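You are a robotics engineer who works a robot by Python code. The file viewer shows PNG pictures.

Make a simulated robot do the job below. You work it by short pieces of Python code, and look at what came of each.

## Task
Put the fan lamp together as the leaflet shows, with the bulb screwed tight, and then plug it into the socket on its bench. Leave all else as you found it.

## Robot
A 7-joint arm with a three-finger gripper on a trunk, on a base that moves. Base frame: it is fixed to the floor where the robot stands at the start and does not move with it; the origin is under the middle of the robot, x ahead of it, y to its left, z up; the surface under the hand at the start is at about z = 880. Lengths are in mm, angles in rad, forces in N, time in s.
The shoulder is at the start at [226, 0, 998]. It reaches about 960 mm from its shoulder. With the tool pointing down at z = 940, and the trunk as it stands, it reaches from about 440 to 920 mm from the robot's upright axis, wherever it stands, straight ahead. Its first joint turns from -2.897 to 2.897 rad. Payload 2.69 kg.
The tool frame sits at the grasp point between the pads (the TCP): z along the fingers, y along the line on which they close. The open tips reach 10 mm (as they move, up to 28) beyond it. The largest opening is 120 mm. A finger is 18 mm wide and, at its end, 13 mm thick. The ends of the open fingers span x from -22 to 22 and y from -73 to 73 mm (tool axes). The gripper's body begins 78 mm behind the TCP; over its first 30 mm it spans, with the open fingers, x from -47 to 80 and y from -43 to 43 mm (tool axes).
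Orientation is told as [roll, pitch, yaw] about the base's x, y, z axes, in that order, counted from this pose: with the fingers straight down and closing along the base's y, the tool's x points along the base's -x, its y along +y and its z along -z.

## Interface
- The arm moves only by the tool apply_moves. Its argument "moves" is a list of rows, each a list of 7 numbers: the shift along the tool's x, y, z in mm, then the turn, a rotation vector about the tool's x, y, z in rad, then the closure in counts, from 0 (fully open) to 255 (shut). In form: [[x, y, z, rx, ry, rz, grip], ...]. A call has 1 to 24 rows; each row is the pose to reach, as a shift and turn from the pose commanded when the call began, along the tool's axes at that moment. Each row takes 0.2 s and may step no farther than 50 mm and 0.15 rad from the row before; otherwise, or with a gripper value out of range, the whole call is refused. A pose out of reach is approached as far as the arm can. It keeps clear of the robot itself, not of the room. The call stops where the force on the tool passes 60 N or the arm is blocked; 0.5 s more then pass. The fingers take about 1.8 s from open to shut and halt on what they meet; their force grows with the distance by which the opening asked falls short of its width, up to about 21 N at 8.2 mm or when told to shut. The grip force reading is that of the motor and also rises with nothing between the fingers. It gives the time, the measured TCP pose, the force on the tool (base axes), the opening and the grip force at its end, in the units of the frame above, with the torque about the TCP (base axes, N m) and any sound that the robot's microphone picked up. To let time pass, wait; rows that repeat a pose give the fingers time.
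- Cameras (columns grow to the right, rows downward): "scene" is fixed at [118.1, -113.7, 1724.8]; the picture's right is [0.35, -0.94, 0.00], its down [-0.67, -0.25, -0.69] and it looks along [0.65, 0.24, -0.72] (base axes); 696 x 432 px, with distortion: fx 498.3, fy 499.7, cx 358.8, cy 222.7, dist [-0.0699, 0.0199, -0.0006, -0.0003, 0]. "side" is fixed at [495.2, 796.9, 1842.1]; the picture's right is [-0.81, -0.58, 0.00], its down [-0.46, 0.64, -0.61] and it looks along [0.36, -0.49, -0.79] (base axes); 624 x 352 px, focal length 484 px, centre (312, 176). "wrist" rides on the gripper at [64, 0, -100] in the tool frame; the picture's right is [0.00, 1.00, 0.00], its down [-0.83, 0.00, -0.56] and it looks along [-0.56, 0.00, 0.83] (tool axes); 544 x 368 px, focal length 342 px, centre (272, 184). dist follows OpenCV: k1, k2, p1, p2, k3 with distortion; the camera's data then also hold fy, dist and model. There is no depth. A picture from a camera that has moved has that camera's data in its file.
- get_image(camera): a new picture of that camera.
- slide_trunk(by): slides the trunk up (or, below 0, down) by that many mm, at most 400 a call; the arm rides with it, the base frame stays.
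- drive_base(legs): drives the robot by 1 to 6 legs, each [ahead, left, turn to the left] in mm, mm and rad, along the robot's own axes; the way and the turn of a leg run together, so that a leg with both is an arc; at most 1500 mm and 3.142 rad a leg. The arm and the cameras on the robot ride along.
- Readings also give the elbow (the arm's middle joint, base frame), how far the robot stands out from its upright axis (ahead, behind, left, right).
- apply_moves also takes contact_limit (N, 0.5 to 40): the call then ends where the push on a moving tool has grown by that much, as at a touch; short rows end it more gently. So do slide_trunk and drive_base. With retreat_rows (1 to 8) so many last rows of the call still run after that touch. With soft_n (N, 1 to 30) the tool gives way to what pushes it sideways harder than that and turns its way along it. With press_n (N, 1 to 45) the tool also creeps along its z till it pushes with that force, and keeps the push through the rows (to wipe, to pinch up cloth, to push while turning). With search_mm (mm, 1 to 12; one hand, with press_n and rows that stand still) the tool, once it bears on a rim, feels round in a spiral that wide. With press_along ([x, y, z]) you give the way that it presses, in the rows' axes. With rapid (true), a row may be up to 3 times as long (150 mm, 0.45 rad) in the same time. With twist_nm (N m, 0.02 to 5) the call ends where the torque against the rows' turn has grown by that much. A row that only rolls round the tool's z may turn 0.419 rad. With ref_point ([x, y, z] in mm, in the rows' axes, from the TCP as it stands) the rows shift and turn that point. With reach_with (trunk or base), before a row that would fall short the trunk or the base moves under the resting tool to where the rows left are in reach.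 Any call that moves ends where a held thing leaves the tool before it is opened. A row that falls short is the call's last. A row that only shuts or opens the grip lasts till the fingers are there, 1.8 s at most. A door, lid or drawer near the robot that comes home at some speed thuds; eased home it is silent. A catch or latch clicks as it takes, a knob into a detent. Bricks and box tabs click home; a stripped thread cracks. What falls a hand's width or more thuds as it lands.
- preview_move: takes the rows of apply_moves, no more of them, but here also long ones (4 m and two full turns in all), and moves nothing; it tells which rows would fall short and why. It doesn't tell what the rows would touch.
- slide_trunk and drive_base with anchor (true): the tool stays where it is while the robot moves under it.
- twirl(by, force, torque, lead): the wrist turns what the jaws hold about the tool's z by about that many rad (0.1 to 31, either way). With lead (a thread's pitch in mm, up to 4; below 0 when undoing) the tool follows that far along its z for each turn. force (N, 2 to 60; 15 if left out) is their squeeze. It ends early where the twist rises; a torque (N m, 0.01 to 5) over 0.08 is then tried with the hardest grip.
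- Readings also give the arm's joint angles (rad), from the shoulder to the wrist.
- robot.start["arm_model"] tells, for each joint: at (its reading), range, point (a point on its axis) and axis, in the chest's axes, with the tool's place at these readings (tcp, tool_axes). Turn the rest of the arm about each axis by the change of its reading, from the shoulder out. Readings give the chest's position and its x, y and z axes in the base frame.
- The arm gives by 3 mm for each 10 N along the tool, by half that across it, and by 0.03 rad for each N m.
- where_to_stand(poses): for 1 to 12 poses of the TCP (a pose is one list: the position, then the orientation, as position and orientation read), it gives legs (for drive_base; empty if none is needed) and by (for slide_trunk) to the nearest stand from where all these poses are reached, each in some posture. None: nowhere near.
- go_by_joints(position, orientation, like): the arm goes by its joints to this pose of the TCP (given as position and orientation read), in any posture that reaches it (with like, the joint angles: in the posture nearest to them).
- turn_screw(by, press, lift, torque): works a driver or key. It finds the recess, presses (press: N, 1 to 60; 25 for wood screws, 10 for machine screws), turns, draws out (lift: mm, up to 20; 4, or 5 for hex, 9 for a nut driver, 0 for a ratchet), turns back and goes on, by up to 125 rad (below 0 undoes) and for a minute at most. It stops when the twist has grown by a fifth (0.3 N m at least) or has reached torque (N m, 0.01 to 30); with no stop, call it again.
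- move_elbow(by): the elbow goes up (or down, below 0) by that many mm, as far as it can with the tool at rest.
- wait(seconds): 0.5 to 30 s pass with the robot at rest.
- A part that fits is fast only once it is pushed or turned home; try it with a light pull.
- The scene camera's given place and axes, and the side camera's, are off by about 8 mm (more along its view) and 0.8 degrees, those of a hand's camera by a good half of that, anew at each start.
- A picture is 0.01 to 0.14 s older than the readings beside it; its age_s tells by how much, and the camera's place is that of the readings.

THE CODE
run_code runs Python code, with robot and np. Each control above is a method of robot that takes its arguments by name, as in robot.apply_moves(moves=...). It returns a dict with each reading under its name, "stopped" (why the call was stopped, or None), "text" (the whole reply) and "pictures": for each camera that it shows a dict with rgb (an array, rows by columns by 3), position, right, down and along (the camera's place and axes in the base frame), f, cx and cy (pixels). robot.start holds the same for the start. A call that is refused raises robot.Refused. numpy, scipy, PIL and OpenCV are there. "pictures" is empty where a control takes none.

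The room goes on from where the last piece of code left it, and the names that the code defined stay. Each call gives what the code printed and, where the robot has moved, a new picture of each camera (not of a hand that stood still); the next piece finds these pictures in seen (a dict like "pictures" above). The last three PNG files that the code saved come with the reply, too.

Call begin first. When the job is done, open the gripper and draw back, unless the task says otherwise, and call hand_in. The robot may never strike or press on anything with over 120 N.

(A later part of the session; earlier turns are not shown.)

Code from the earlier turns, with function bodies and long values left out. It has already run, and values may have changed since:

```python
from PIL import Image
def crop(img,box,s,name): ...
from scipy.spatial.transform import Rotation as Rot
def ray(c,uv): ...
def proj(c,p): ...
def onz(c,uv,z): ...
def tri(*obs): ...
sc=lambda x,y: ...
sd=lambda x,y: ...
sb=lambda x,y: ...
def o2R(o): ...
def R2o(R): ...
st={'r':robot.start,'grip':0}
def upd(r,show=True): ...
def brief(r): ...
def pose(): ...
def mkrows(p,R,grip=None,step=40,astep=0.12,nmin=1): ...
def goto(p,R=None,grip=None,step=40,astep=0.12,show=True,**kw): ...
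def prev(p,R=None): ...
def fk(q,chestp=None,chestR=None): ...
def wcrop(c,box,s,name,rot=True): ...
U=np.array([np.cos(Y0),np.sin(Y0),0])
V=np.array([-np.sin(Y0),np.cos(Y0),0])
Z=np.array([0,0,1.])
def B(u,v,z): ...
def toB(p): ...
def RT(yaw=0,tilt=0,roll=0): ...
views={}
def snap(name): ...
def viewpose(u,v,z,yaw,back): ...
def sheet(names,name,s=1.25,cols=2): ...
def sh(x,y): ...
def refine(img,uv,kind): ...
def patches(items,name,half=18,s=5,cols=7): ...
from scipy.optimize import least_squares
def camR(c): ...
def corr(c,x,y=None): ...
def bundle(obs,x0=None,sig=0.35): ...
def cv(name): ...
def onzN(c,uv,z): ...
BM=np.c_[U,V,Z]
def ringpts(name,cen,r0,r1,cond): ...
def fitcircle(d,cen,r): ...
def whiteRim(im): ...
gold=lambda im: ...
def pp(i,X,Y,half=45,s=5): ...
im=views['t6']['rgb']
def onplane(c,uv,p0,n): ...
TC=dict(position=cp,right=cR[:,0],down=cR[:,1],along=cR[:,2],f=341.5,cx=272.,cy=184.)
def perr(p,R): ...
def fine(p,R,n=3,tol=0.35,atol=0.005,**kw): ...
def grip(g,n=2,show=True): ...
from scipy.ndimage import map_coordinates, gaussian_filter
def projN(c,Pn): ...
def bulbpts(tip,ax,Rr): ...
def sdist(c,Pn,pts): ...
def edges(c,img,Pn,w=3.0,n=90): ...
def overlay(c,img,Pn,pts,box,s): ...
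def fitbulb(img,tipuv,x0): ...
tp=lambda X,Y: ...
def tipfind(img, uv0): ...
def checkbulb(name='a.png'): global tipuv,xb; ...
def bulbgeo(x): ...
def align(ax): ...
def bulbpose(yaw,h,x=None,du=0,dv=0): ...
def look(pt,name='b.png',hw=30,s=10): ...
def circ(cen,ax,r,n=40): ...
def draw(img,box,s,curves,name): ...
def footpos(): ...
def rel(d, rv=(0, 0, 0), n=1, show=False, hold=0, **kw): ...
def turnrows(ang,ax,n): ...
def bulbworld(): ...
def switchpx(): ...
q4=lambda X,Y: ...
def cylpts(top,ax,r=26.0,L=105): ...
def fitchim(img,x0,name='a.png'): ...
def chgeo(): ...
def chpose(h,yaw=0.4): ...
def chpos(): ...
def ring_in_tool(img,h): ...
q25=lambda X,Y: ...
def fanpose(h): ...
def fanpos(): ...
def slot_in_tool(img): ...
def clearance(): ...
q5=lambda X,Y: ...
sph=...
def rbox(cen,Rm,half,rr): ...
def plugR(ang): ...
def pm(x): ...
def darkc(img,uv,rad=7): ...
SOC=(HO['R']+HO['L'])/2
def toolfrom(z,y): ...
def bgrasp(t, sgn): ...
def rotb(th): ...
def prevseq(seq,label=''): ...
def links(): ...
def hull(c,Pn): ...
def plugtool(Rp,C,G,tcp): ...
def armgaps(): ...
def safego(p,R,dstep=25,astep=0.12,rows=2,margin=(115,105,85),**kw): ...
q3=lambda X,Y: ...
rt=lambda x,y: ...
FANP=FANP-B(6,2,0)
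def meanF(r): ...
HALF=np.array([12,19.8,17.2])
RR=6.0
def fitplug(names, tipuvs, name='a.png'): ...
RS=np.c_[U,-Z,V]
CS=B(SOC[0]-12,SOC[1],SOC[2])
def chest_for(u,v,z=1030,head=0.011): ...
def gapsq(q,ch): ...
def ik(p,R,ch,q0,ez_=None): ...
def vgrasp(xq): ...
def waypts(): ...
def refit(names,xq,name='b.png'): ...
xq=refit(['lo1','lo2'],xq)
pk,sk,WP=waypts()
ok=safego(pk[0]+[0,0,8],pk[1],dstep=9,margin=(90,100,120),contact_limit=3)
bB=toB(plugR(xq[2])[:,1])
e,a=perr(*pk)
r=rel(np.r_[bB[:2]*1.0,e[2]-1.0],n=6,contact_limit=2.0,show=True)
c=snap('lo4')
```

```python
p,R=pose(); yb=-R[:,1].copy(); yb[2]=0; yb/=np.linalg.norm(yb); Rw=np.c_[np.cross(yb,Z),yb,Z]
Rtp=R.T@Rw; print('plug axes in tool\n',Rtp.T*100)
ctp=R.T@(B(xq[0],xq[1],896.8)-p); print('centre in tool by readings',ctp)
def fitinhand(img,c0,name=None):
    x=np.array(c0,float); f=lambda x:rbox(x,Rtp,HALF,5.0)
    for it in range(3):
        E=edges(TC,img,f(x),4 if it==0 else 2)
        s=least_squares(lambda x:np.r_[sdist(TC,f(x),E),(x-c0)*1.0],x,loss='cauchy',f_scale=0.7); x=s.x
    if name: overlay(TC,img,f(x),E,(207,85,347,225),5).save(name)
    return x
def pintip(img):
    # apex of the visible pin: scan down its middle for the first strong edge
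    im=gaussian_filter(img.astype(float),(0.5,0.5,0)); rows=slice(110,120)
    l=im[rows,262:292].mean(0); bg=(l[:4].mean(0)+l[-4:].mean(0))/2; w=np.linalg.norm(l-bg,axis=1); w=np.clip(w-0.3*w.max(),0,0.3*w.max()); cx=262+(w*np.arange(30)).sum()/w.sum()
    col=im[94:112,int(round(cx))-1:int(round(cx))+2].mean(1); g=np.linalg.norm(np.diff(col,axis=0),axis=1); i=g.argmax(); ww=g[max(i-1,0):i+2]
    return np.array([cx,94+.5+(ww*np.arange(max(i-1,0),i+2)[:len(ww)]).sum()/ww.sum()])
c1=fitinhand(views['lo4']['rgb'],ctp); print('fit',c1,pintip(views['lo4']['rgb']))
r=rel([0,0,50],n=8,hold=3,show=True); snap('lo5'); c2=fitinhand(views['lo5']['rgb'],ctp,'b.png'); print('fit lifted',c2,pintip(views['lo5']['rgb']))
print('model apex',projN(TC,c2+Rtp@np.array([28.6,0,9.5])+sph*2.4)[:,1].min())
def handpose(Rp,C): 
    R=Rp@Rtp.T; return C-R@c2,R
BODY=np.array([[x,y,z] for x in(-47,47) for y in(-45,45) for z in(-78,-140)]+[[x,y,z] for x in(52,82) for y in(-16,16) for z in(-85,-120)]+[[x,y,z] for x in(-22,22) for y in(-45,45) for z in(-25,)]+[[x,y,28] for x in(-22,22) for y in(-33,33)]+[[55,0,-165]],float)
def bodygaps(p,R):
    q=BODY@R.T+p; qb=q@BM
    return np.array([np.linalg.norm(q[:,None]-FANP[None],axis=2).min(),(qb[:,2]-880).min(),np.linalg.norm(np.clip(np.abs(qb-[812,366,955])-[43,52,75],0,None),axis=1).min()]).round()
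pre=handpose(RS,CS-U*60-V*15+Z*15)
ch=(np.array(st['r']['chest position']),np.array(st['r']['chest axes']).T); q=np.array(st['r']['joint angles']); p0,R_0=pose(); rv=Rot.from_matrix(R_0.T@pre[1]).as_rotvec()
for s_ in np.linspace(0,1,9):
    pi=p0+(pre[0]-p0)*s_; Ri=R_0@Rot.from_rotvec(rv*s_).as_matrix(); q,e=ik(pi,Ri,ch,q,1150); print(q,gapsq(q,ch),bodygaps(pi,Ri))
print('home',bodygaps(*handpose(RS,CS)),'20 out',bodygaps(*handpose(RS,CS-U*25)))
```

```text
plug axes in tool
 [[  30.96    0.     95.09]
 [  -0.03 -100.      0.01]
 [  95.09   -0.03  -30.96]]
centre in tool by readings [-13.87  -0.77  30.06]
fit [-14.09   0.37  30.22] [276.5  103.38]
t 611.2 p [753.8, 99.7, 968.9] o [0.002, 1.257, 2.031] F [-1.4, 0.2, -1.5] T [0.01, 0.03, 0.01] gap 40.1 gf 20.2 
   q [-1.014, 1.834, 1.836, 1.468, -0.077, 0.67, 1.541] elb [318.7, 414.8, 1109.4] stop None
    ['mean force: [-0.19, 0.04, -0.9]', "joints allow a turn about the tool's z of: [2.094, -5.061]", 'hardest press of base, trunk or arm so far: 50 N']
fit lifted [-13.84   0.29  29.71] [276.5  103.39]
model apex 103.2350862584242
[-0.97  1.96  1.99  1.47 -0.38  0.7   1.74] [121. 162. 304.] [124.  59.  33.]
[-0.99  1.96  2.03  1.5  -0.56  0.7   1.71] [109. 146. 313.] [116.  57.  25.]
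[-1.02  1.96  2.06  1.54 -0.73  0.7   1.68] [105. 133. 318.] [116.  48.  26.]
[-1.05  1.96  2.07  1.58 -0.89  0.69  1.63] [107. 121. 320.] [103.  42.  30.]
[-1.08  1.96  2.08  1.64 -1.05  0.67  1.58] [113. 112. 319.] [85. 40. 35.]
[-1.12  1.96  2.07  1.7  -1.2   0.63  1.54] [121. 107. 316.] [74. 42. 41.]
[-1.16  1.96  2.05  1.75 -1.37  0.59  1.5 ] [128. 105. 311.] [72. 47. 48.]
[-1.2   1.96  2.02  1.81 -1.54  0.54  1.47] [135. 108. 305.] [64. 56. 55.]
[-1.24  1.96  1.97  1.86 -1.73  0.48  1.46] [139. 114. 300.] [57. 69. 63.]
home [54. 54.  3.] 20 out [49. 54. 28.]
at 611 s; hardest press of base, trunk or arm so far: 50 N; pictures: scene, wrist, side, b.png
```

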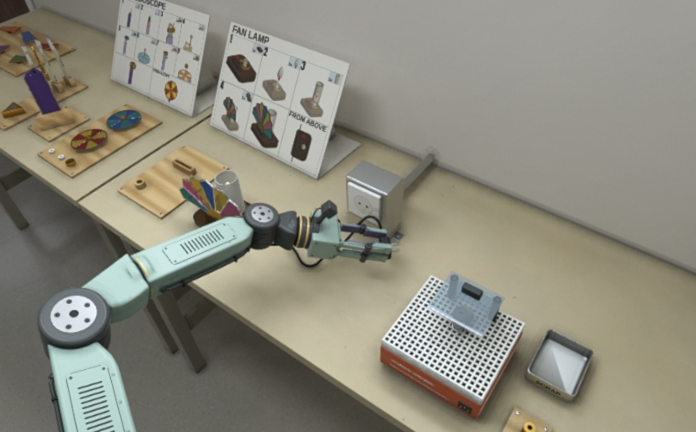

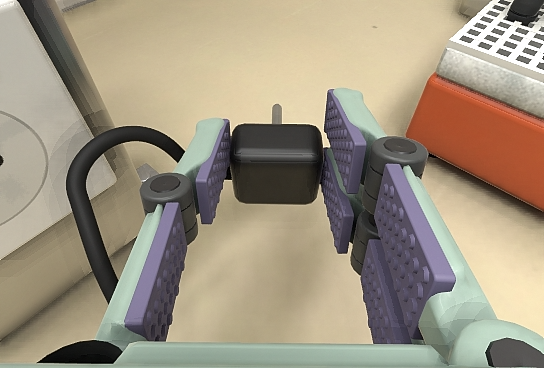

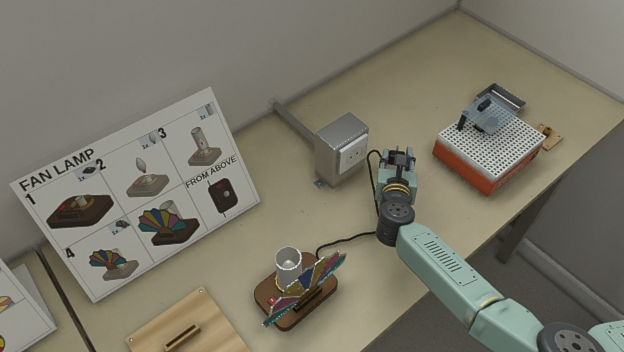

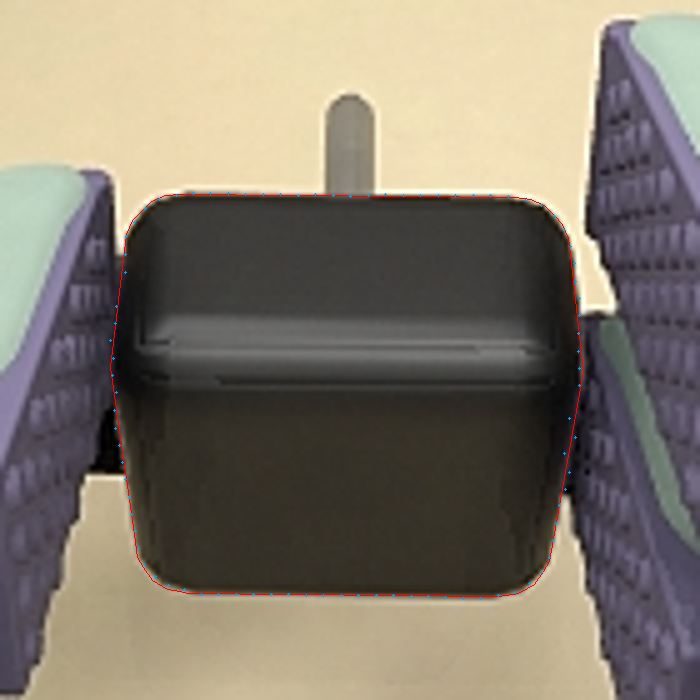

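```python
r=upd(robot.move_elbow(by=70),False); links()
p0,R_0=pose(); rv=Rot.from_matrix(R_0.T@pre[1]).as_rotvec()
for s_ in (0.25,0.5,0.75,1.0):
    pi=p0+(pre[0]-p0)*s_-U*15*np.sin(np.pi*s_)+Z*8*np.sin(np.pi*s_); Ri=R_0@Rot.from_rotvec(rv*s_).as_matrix()
    ok=safego(pi,Ri,dstep=15,astep=0.11,margin=(95,88,120),contact_limit=6); print(bodygaps(*pose()),pintip(snap('x')['rgb']),toB(np.array(st['r']['elbow'])))
    if not ok: break
    if st['r']['elbow'][2]<1130: upd(robot.move_elbow(by=50),False)
upd(robot.wait(seconds=0.5)); snap('so1'); look(B(680,420,960),'a.png',hw=100,s=3)
```

```text
elbow [ 225.  443. 1184.] wrist [ 557.  458. 1041.] clear 121
ok [682.16 310.78 981.8 ] gaps [113. 126. 271.] q [-1.072, 1.944, 1.998, 1.576, -0.66, 0.674, 1.632] F [-0.4, 0.1, -0.7]
[113.  55.  39.] [276.5  103.47] [ 178.95  483.46 1143.9 ]
ok [671.6  330.32 989.9 ] gaps [125. 117. 276.] q [-1.178, 1.88, 1.939, 1.693, -0.864, 0.567, 1.48] F [-0.3, -0.5, -1.6]
[86. 49. 52.] [276.5  103.57] [ 146.76  499.14 1126.5 ]
ok [671.25 350.4  993.1 ] gaps [134. 111. 274.] q [-1.229, 1.868, 1.932, 1.784, -1.227, 0.483, 1.435] F [1.6, -0.3, -0.2]
[75. 52. 57.] [275.26 103.95] [ 128.32  507.8  1123.5 ]
ok [673.26 374.83 994.8 ] gaps [139. 115. 271.] q [-1.272, 1.861, 1.885, 1.859, -1.681, 0.372, 1.484] F [0.9, 0.0, -0.5]
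[56. 70. 62.] [275.94 103.69] [ 115.8   508.21 1122.7 ]
t 630.0 p [746.1, 189.3, 996.0] o [1.567, 0.001, -2.145] F [-0.2, -0.5, -1.7] T [0.01, -0.01, -0.06] gap 40.1 gf 20.3 
   q [-1.21, 2.005, 2.023, 1.859, -1.752, 0.527, 1.433] elb [253.7, 437.1, 1167.0] stop None
    ['mean force: [0.19, -0.33, -0.65]', 'hardest press of base, trunk or arm so far: 50 N']
at 630 s; hardest press of base, trunk or arm so far: 50 N; pictures: scene, wrist, side, a.png
```

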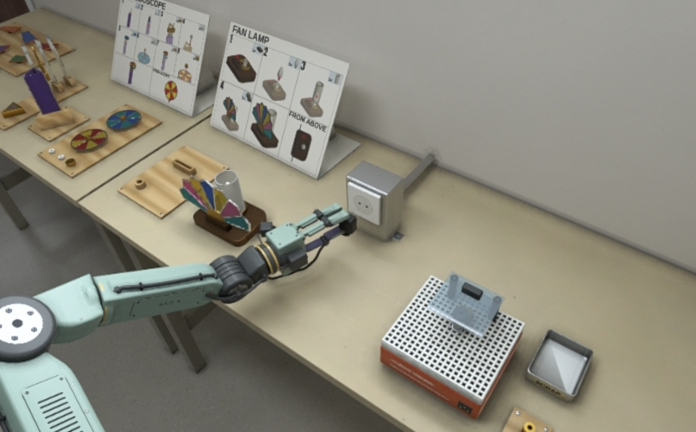

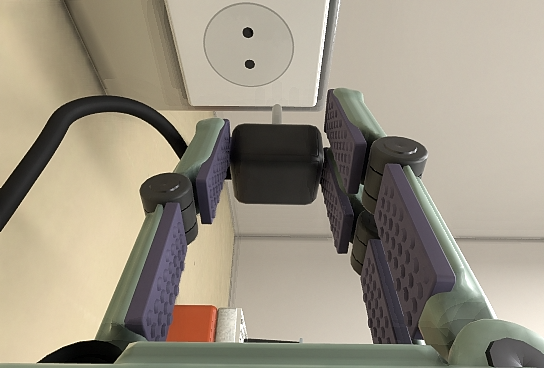

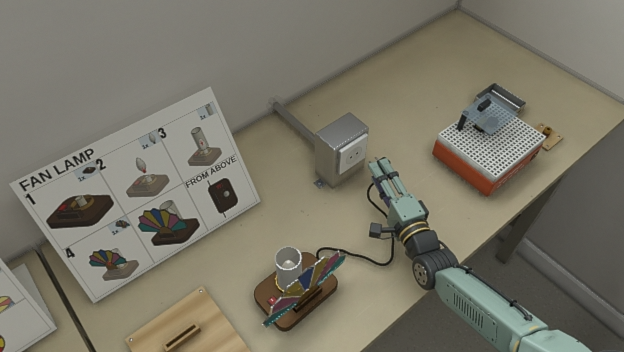

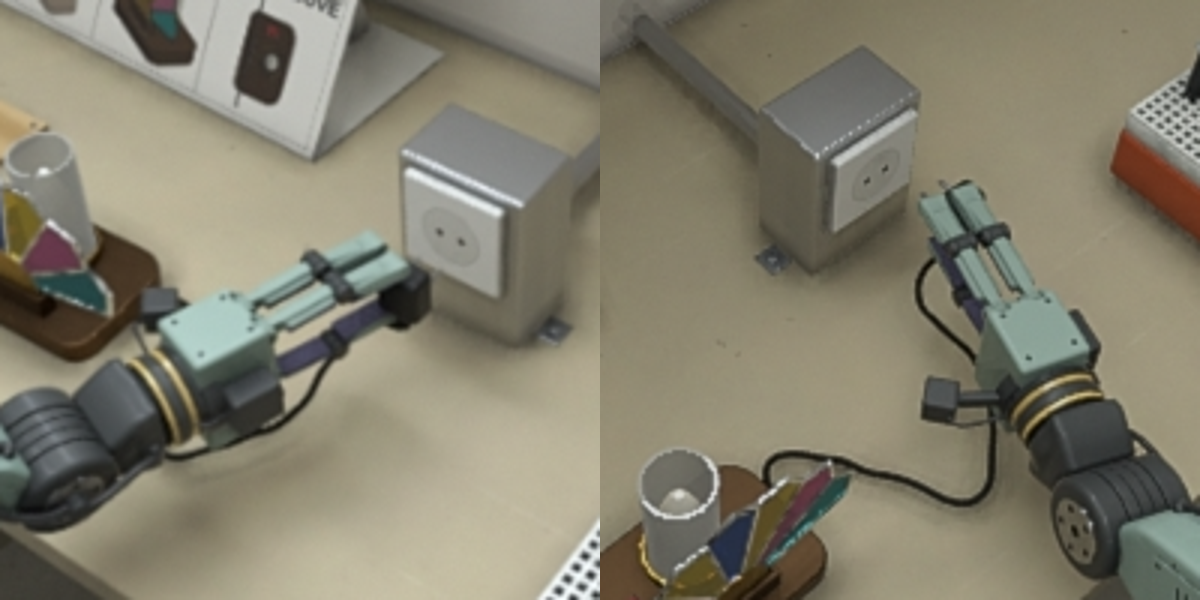

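```python
def circle_pts(c,cen,nrm,r,w=4,n=72):
    P_=circ(cen,nrm,r,n)[:-1]; uv=projN(c,P_); cc=projN(c,cen[None])[0]; im=gaussian_filter(c['rgb'].astype(float).mean(2),0.6); out=[]
    for a in uv:
        d=(a-cc)/np.linalg.norm(a-cc); ss=np.arange(-w,w+.01,.1); l=a+np.outer(ss,d)
        if l[:,0].min()<1 or l[:,1].min()<1 or l[:,0].max()>542: continue
        v=map_coordinates(im,[l[:,1],l[:,0]],order=3,prefilter=False); i=v.argmin()
        if 8<i<len(ss)-9 and min(v[:i].max(),v[i:].max())-v[i]>6 and v[i]>80: out.append(l[i])
    return np.array(out)
def backp(c,uv,p0,n):
    d=c['along']+np.outer((uv[:,0]-c['cx'])/c['f'],c['right'])+np.outer((uv[:,1]-c['cy'])/c['f'],c['down'])
    return c['position']+d*(((p0-c['position'])@n)/(d@n))[:,None]
rr=[]
for n in ('k1','k2','k3'):
    e=circle_pts(cv(n),B(*SOC),U,25); q=backp(cv(n),e,B(*SOC),U)@BM
    s=least_squares(lambda x:np.hypot(q[:,1]-x[0],q[:,2]-x[1])-x[2],[SOC[1],SOC[2],25],loss='cauchy',f_scale=0.3); rr.append(s.x[2]); print(n,s.x,len(e))
RSOC=np.mean(rr)
def socket_rel(name,guess=None,show=None):
    # socket centre minus the middle of the pin tips, bench axes
    c=dict(TC); c['rgb']=views[name]['rgb']; p,R=views[name]['tp'],views[name]['tR']; n_=R.T@U; v_=R.T@V; z_=R.T@Z
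    x=R.T@(B(*(SOC if guess is None else guess))-p)
    for it in range(3):
        hs=[]
        for sg_ in (1,-1):
            uv=proj(c,x+sg_*9.52*v_)
            if uv[1]<(96 if abs(uv[0]-276)<12 else 118): hs.append((sg_,darkc(c['rgb'],uv,9 if it==0 else 8)))
        if it==0 and hs:
            d=np.mean([backp(c,h[None],x,n_)[0]-sg_*9.52*v_ for sg_,h in hs],0); x=d
        e=circle_pts(c,x,n_,RSOC,5 if it==0 else 3)
        f=lambda x:np.r_[(np.linalg.norm(backp(c,e,x,n_)-x,axis=1)-RSOC)*2,np.ravel([3*(proj(c,x+sg_*9.52*v_)-h) for sg_,h in hs])]
        s=least_squares(f,x,loss='cauchy',f_scale=0.6); x=s.x
    tips=c2+Rtp@np.array([31.0,0,0]); d=toB(R@(x-tips))
    print('socket',toB(p+R@x),'minus pins',d,'n',len(e),len(hs),'rms',np.sqrt(np.mean(s.fun**2)).round(2),'turn',toB(Rot.from_matrix(RS@(R@Rtp).T).as_rotvec())*1000)
    if show: draw(c['rgb'],(190,0,370,180),5,[(projN(c,circ(x,n_,RSOC)),'red')]+[(projN(c,circ(x+sg_*9.52*v_,n_,2.8)),'red') for sg_ in (1,-1)]+[(projN(c,circ(tips+Rtp@np.array([d[0],0,sg_*9.5]),n_,2.4)),'cyan') for sg_ in (1,-1)],show)
    return d,toB(p+R@x)
d,SG=socket_rel('so1')
r=rel([0,d[1]*0.9,d[2]*0.9],n=4,contact_limit=4); print(armgaps(),bodygaps(*pose()),r['stopped'])
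r=rel([d[0]-15,0,0],n=5,contact_limit=4); print(armgaps(),bodygaps(*pose()),r['stopped'])
upd(robot.wait(seconds=0.5)); snap('so2'); d,SG=socket_rel('so2',SG,'b.png')
```

```text
k1 [366.4  979.7   24.69] 71
k2 [366.04 979.84  24.75] 71
k3 [365.53 979.81  24.53] 67
socket [769.94 366.44 980.4 ] minus pins [ 42.25  14.75 -15.66] n 67 2 rms 0.09 turn [-1.82 -3.3   0.41]
[126. 103. 282.] [42. 56. 62.] None
[116. 104. 283.] [48. 58. 33.] None
t 633.3 p [778.1, 194.1, 982.6] o [1.568, 0.002, -2.146] F [0.4, 0.3, -0.9] T [0.0, -0.05, -0.04] gap 40.1 gf 21.1 
   q [-1.178, 1.866, 1.96, 1.737, -1.6, 0.424, 1.37] elb [269.7, 446.3, 1121.9] stop None
    ['mean force: [0.3, -0.03, -0.8]', 'hardest press of base, trunk or arm so far: 50 N']
socket [770.44 366.53 980.43] minus pins [13.07  2.06 -2.29] n 51 1 rms 0.09 turn [-2.46 -2.04  1.4 ]
at 633 s; hardest press of base, trunk or arm so far: 50 N; pictures: scene, wrist, side, b.png
```

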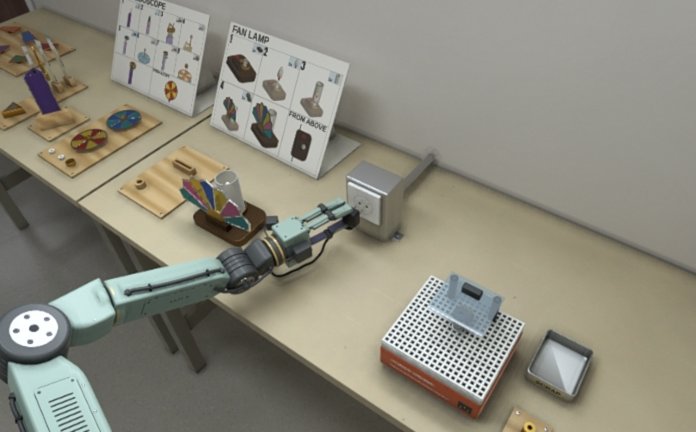

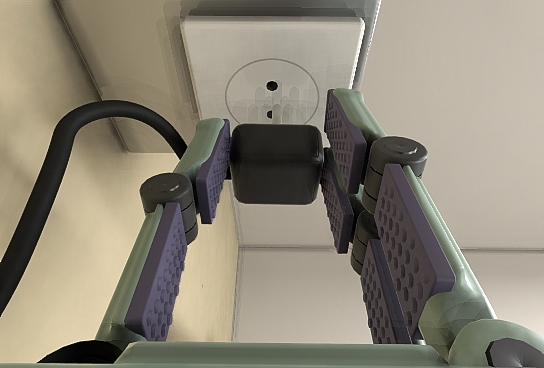

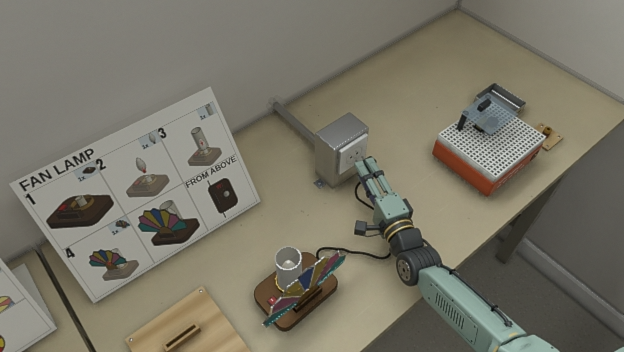

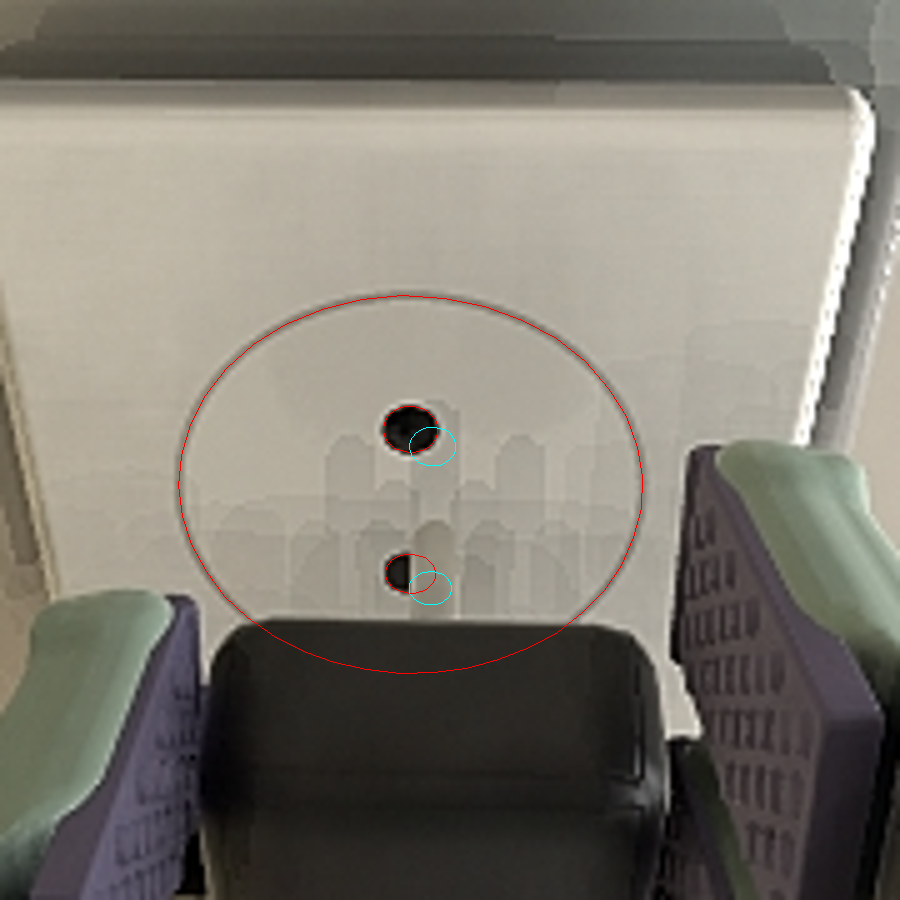

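```python
for du in (3.5,3.5,2.5,1.0):
    r=rel([du,0.75*d[1],0.75*d[2]],n=2,hold=1,contact_limit=3); snap('so3'); d,SG=socket_rel('so3',SG,'b.png')
    if r['stopped']: print(r['stopped']); break
    if d[0]<3.2 and np.hypot(d[1],d[2])<0.6: break
print(st['r']['force'],armgaps(),bodygaps(*pose()))
```

```text
socket [769.56 366.71 980.57] minus pins [ 9.84  0.47 -0.14] n 48 1 rms 0.08 turn [-2.46 -2.04  3.4 ]
socket [769.18 365.95 980.49] minus pins [ 6.69  0.12 -1.03] n 44 0 rms 0.08 turn [-0.56 -2.66  1.41]
socket [769.86 367.51 981.35] minus pins [ 3.71 -0.11  0.43] n 34 0 rms 0.06 turn [-2.46 -2.04  1.4 ]
socket [770.25 368.17 980.15] minus pins [3.29 0.84 0.53] n 33 0 rms 0.07 turn [-2.46 -2.04  1.4 ]
[-0.7, -1.3, -0.8] [111. 101. 284.] [51. 55. 23.]
at 637 s; hardest press of base, trunk or arm so far: 50 N; pictures: scene, wrist, side, b.png
```

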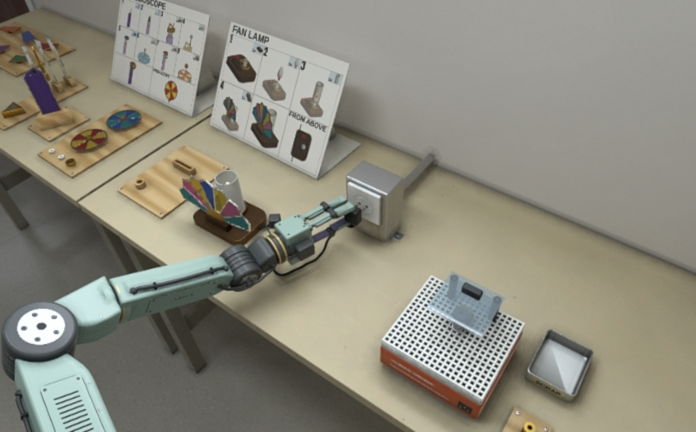

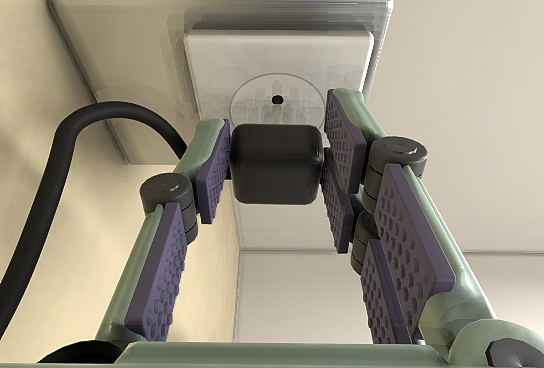

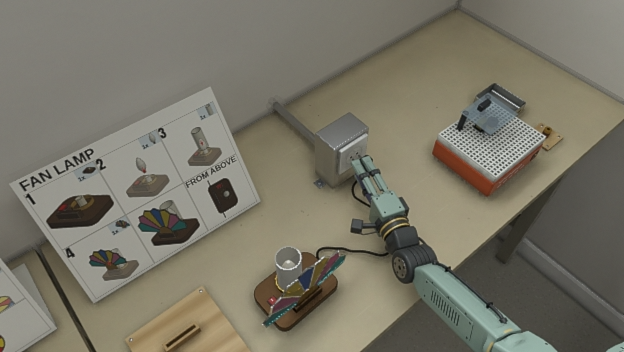

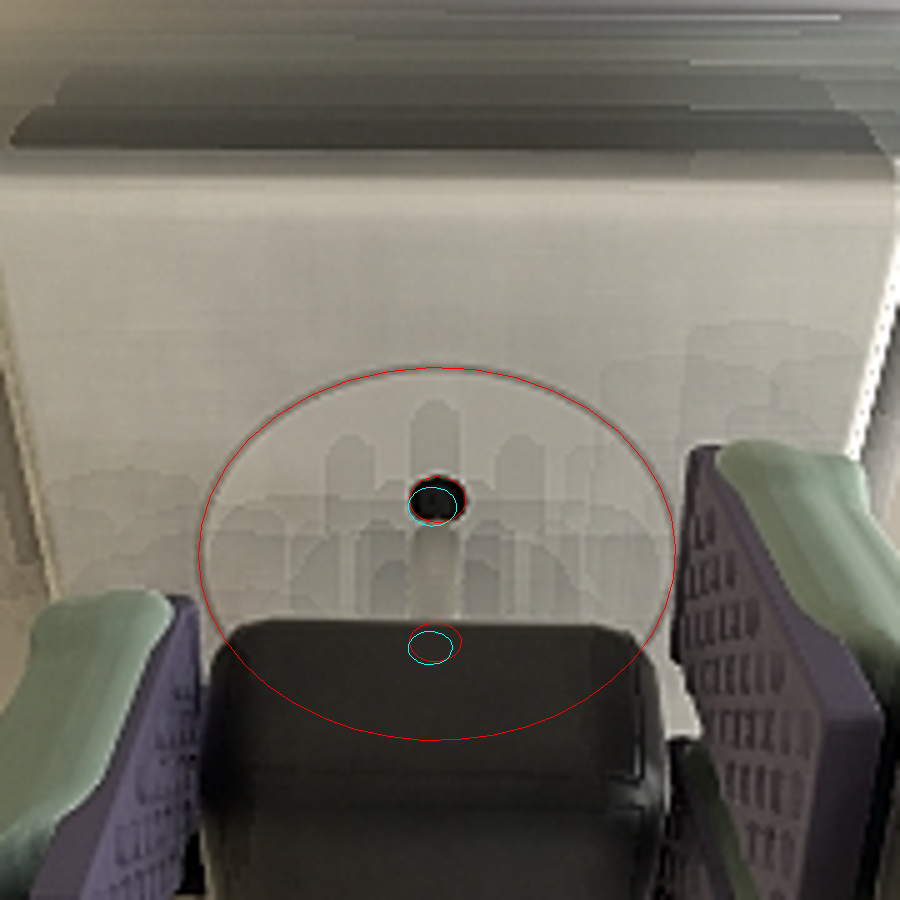

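```python
r=rel([2.5,0.4,0.2],n=2,hold=2,contact_limit=3); snap('so4'); d,SG=socket_rel('so4',SG); print(r['force'],r['stopped'])
for i in range(4):
    if r['stopped']: break
    r=rel([2.0,0,0],n=2,contact_limit=3); snap('so4'); d,SG=socket_rel('so4',SG,'b.png'); print(toB(np.array(r['force'])),r['stopped'])
r=upd(robot.wait(seconds=0.6)); print(toB(np.array(meanF(r)))); snap('so4'); d,SG=socket_rel('so4',SG,'b.png')
```

```text
socket [768.98 367.04 979.61] minus pins [ 0.39  0.83 -0.21] n 33 0 rms 0.22 turn [-2.46 -2.04  1.4 ]
[-0.2, -0.3, -0.8] None
socket [768.35 366.67 979.72] minus pins [-1.83  0.97  0.01] n 31 0 rms 0.09 turn [-2.46 -2.04  1.4 ]
[ 0.77  0.2  -1.2 ] None
socket [769.5  366.82 980.24] minus pins [-3.71  0.73  0.23] n 28 0 rms 0.11 turn [-2.46 -2.04  3.4 ]
[ 0.1   0.03 -1.5 ] None
socket [768.74 367.33 980.3 ] minus pins [-4.59  1.31  0.52] n 28 0 rms 0.11 turn [-3.1  -0.77  3.4 ]
[-0.46 -1.78 -0.4 ] stopped in row 2: the force on the tool changed by as much as was asked; the commanded pose now lies on the row's line, as far along as the tool got
t 640.8 p [794.0, 191.6, 979.6] o [1.569, 0.003, -2.148] F [-1.1, -1.1, -1.0] T [0.03, 0.0, -0.11] gap 40.1 gf 20.7 
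   q [-1.134, 1.848, 1.967, 1.674, -1.555, 0.421, 1.321] elb [282.8, 439.3, 1116.0] stop None
    ['mean force: [-0.94, -0.97, -0.74]', 'hardest press of base, trunk or arm so far: 50 N']
[-0.66 -1.18 -0.74]
socket [768.75 367.32 980.29] minus pins [-4.58  1.3   0.52] n 28 0 rms 0.11 turn [-3.1  -0.77  3.4 ]
at 641 s; hardest press of base, trunk or arm so far: 50 N; pictures: scene, wrist, side, b.png
```

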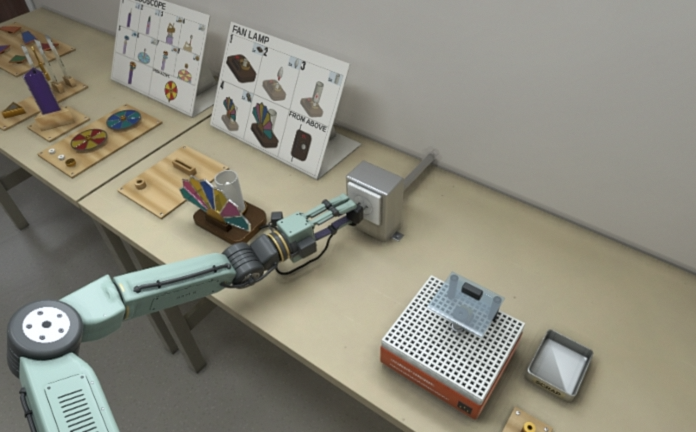

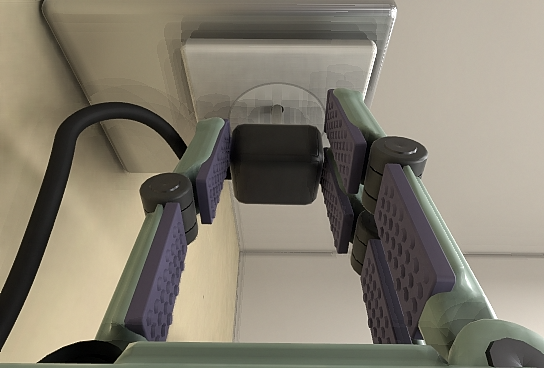

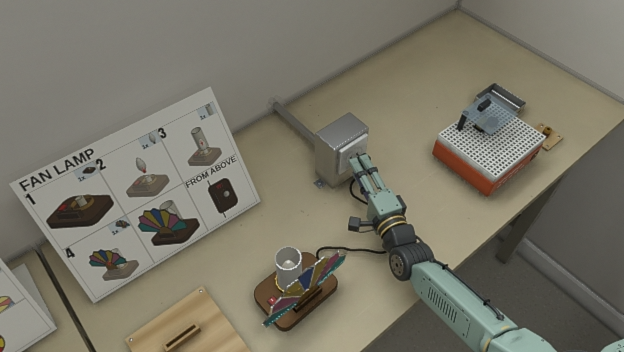

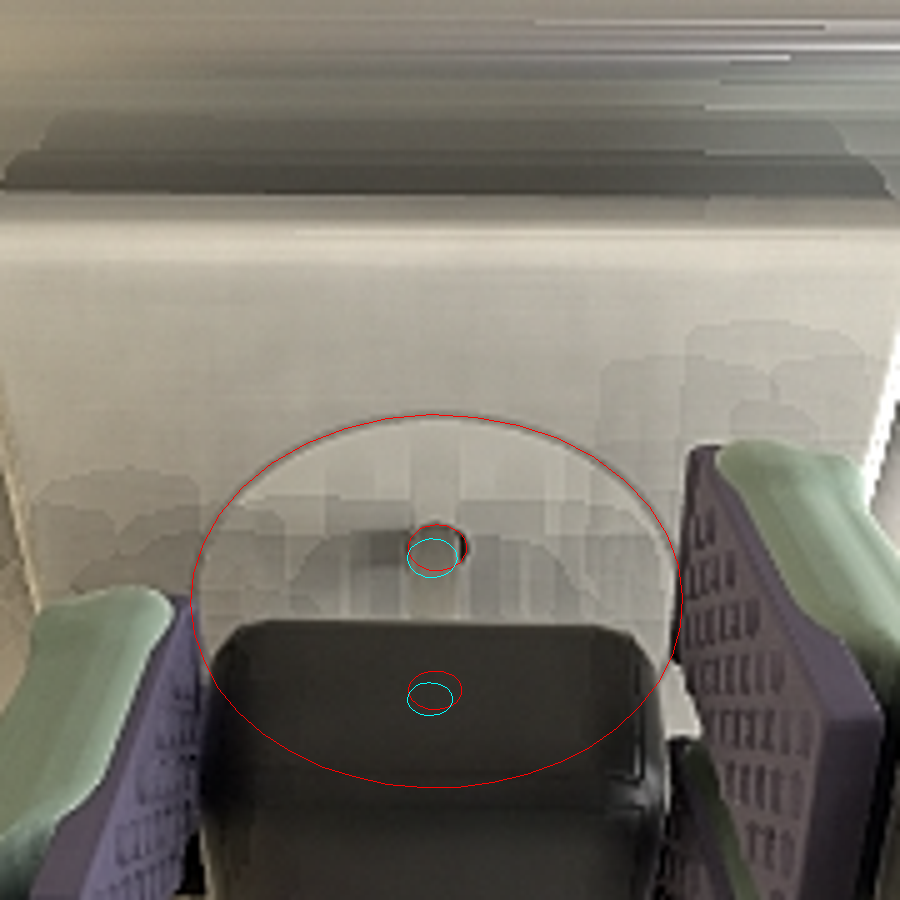

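```python
aT=[float(x) for x in Rtp[:,0]]
r=upd(robot.apply_moves(moves=[[0,0,0,0,0,0,st['grip']]]*8,press_n=8,press_along=aT,soft_n=3)); print(toB(np.array(meanF(r))))
snap('so5'); d,SG=socket_rel('so5',SG); print('in hand',fitinhand(views['so5']['rgb'],c2,'b.png'),c2); print(armgaps(),bodygaps(*pose())); look(B(760,366,980),'a.png',hw=30,s=10)
```

```text
t 642.5 p [799.5, 190.3, 980.0] o [1.571, 0.0, -2.154] F [-6.5, -2.0, -0.2] T [-0.04, -0.01, -0.28] gap 40.1 gf 20.2 
   q [-1.119, 1.847, 1.974, 1.651, -1.531, 0.424, 1.29] elb [288.7, 437.9, 1116.1] stop None
    ['mean force: [-3.86, -1.52, -0.43]', "joints allow a turn about the tool's z of: [4.014, -4.189]", 'hardest press of base, trunk or arm so far: 50 N']
[-3.34 -2.46 -0.43]
socket [772.69 365.73 980.62] minus pins [-6.16 -0.11  0.32] n 21 0 rms 0.17 turn [0.37 0.19 9.41]
in hand [-14.11   0.4   29.59] [-13.84   0.29  29.71]
[106. 101. 286.] [53. 55. 11.]
at 643 s; hardest press of base, trunk or arm so far: 50 N; pictures: scene, wrist, side, b.png, a.png
```

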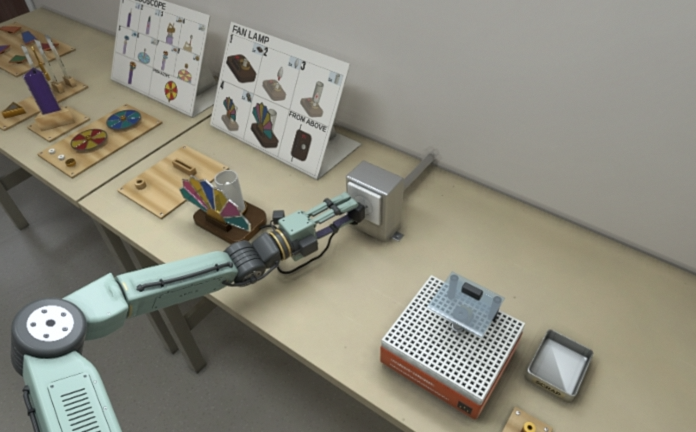

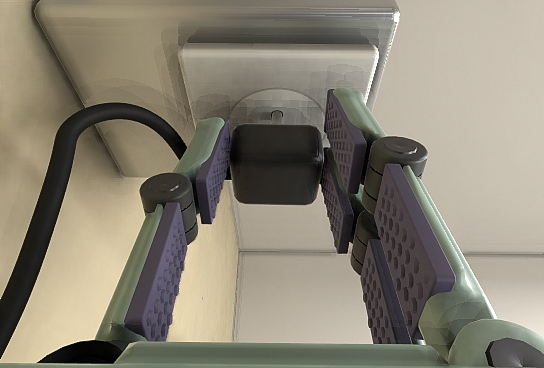

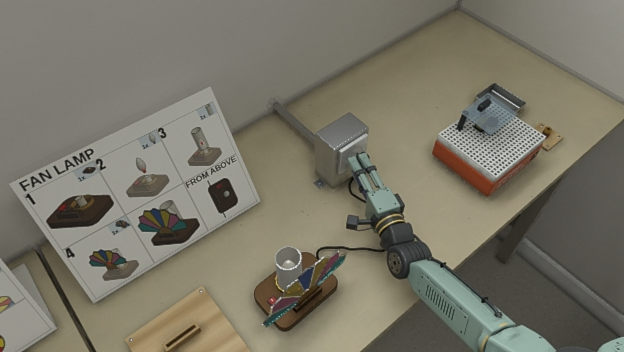

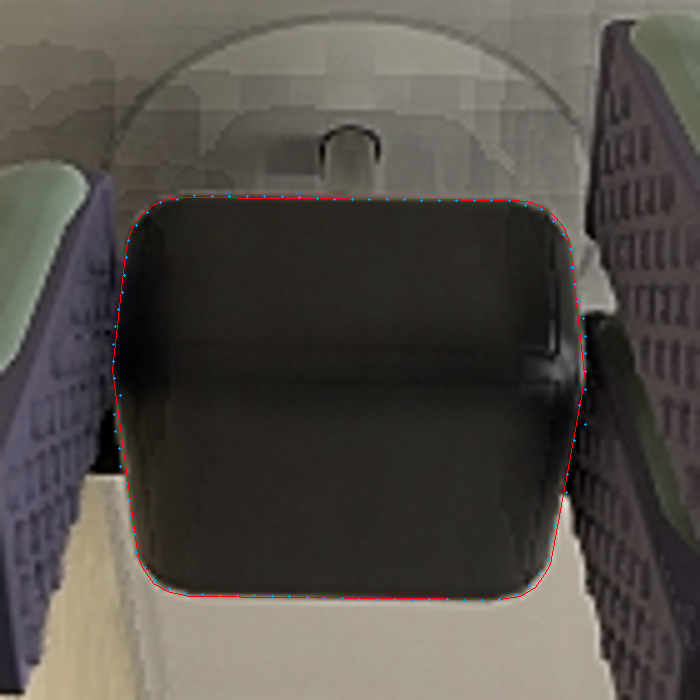

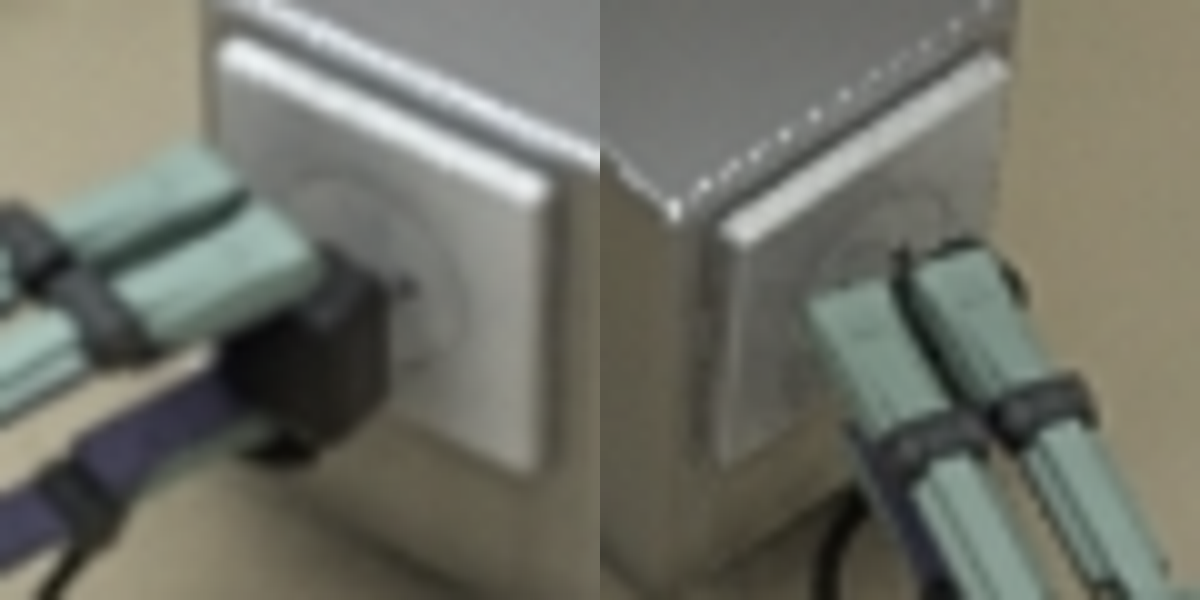

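```python
p0,R0=pose()
print(toB(p0), aT, R0@aT)
r=robot.apply_moves(moves=[[0,0,0,0,0,0,st['grip']]]*10, press_n=15, press_along=list(map(float,aT)), soft_n=3)
upd(r,True)
p1,R1=pose()
print(toB(p1), toB(p1)-toB(p0))
print(r['text'])
```

```text
[724.1  388.72 980.  ] [0.3096226730868138, 1.222613327225342e-17, 0.9508595060841408] [ 0.96 -0.27  0.  ]
t 644.7 p [806.8, 189.3, 981.2] o [1.566, -0.001, -2.157] F [-14.7, 2.0, -1.2] T [-0.01, 0.03, -0.34] gap 40.1 gf 20.4 
   q [-1.098, 1.843, 1.977, 1.623, -1.511, 0.422, 1.265] elb [294.9, 434.0, 1115.1] stop None
    ['mean force: [-9.42, -0.08, -0.47]', "joints allow a turn about the tool's z of: [4.014, -4.189]", 'hardest press of base, trunk or arm so far: 50 N']
[731.41 389.62 981.2 ] [7.31 0.9  1.2 ]
t: 644.7
position: [806.8, 189.3, 981.2]
orientation: [1.566, -0.001, -2.157]
force: [-14.7, 2.0, -1.2]
mean force: [-9.42, -0.08, -0.47]
ft_torque: [-0.01, 0.03, -0.34]
finger_gap: 40.1
grasp_force: 20.4
joint angles: [-1.098, 1.843, 1.977, 1.623, -1.511, 0.422, 1.265]
elbow: [294.9, 434.0, 1115.1]
joints allow a turn about the tool's z of: [4.014, -4.189]
trunk travel left (down, up): [-607.0, 6.0]
robot x, y, heading: [-128.3, 150.8, -0.041]
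stands out: [971.0, 306.0, 372.0, 306.0]
chest position: [-6.1, 147.2, 1029.7]
chest axes: [[0.9993, -0.0381, 0.001], [0.0381, 0.9993, -0.0001], [-0.001, 0.0001, 1.0]]
hardest press of base, trunk or arm so far: 50 N
at 645 s; hardest press of base, trunk or arm so far: 50 N; pictures: scene, wrist, side
```

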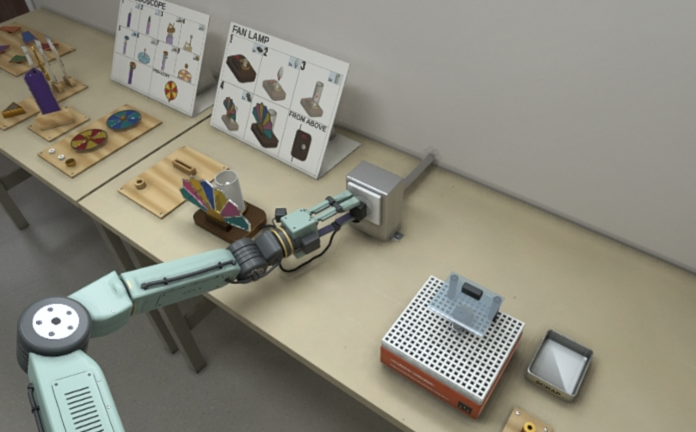

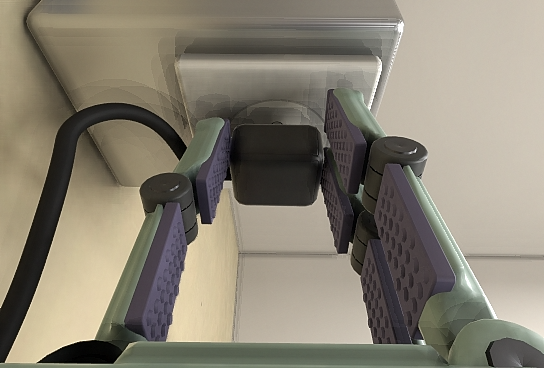

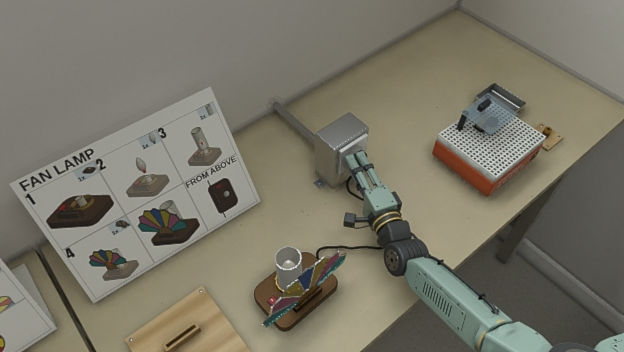

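```python
p0,R0=pose()
r=robot.apply_moves(moves=[[0,0,0,0,0,0,st['grip']]]*10, press_n=20, press_along=list(map(float,aT)), soft_n=3)
upd(r,True)
p1,R1=pose()
print(toB(p1), toB(p1)-toB(p0))
print([l for l in r['text'].split('\n') if 'sound' in l or 'click' in l])
from PIL import Image
im=Image.fromarray(r['pictures']['wrist']['rgb'][50:230,170:390]).resize((1100,900),Image.LANCZOS); im.save('w.png')
look(B(765,366,980),'a.png',45,8)
```

```text
t 646.9 p [807.0, 188.4, 980.1] o [1.566, -0.001, -2.155] F [-18.2, 3.7, -0.2] T [0.02, 0.0, -0.31] gap 40.1 gf 20.7 
   q [-1.096, 1.84, 1.976, 1.62, -1.51, 0.419, 1.264] elb [297.4, 430.8, 1114.0] stop None
    ['mean force: [-19.06, 2.66, -0.62]', "joints allow a turn about the tool's z of: [4.014, -4.189]", 'hardest press of base, trunk or arm so far: 50 N']
[731.83 388.8  980.1 ] [ 0.42 -0.82 -1.1 ]
[]
Traceback (most recent call last):
  File "code99", line 8, in <module>
    im=Image.fromarray(r['pictures']['wrist']['rgb'][50:230,170:390]).resize((1100,900),Image.LANCZOS); im.save('w.png')
                       ~~~~~~~~~~~~~^^^^^^^^^
KeyError: 'wrist'
at 647 s; hardest press of base, trunk or arm so far: 50 N; pictures: scene, wrist, side
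```

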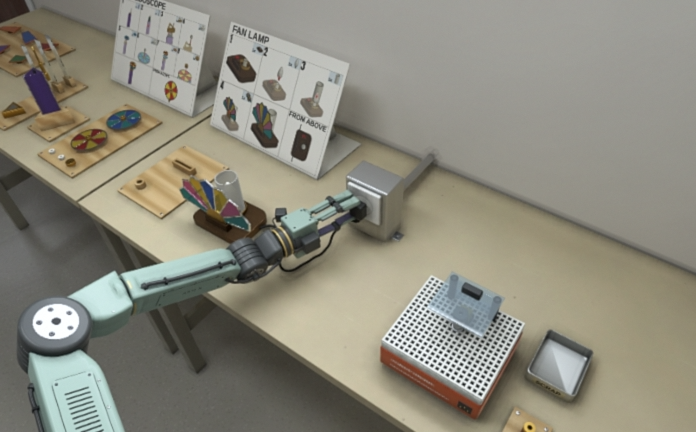

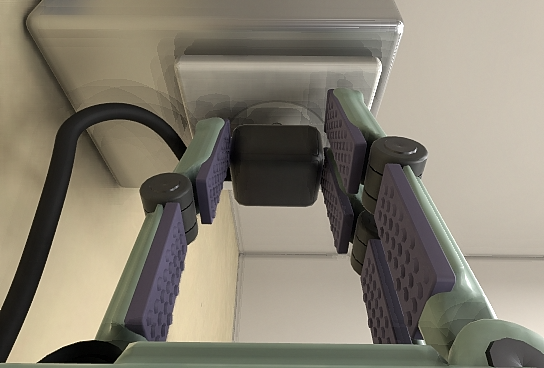

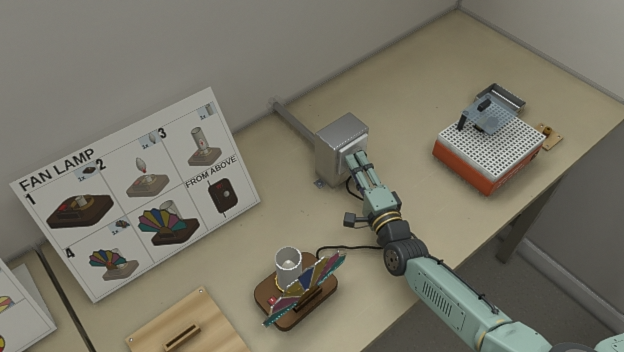

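```python
from PIL import Image
im=Image.fromarray(seen['wrist']['rgb'][50:230,170:390]).resize((1100,900),Image.LANCZOS); im.save('w.png')
look(B(765,366,980),'a.png',45,8)
print(bodygaps(*pose()))
```

```text
[132.  52.   0.]
at 647 s; hardest press of base, trunk or arm so far: 50 N; pictures: w.png, a.png
```

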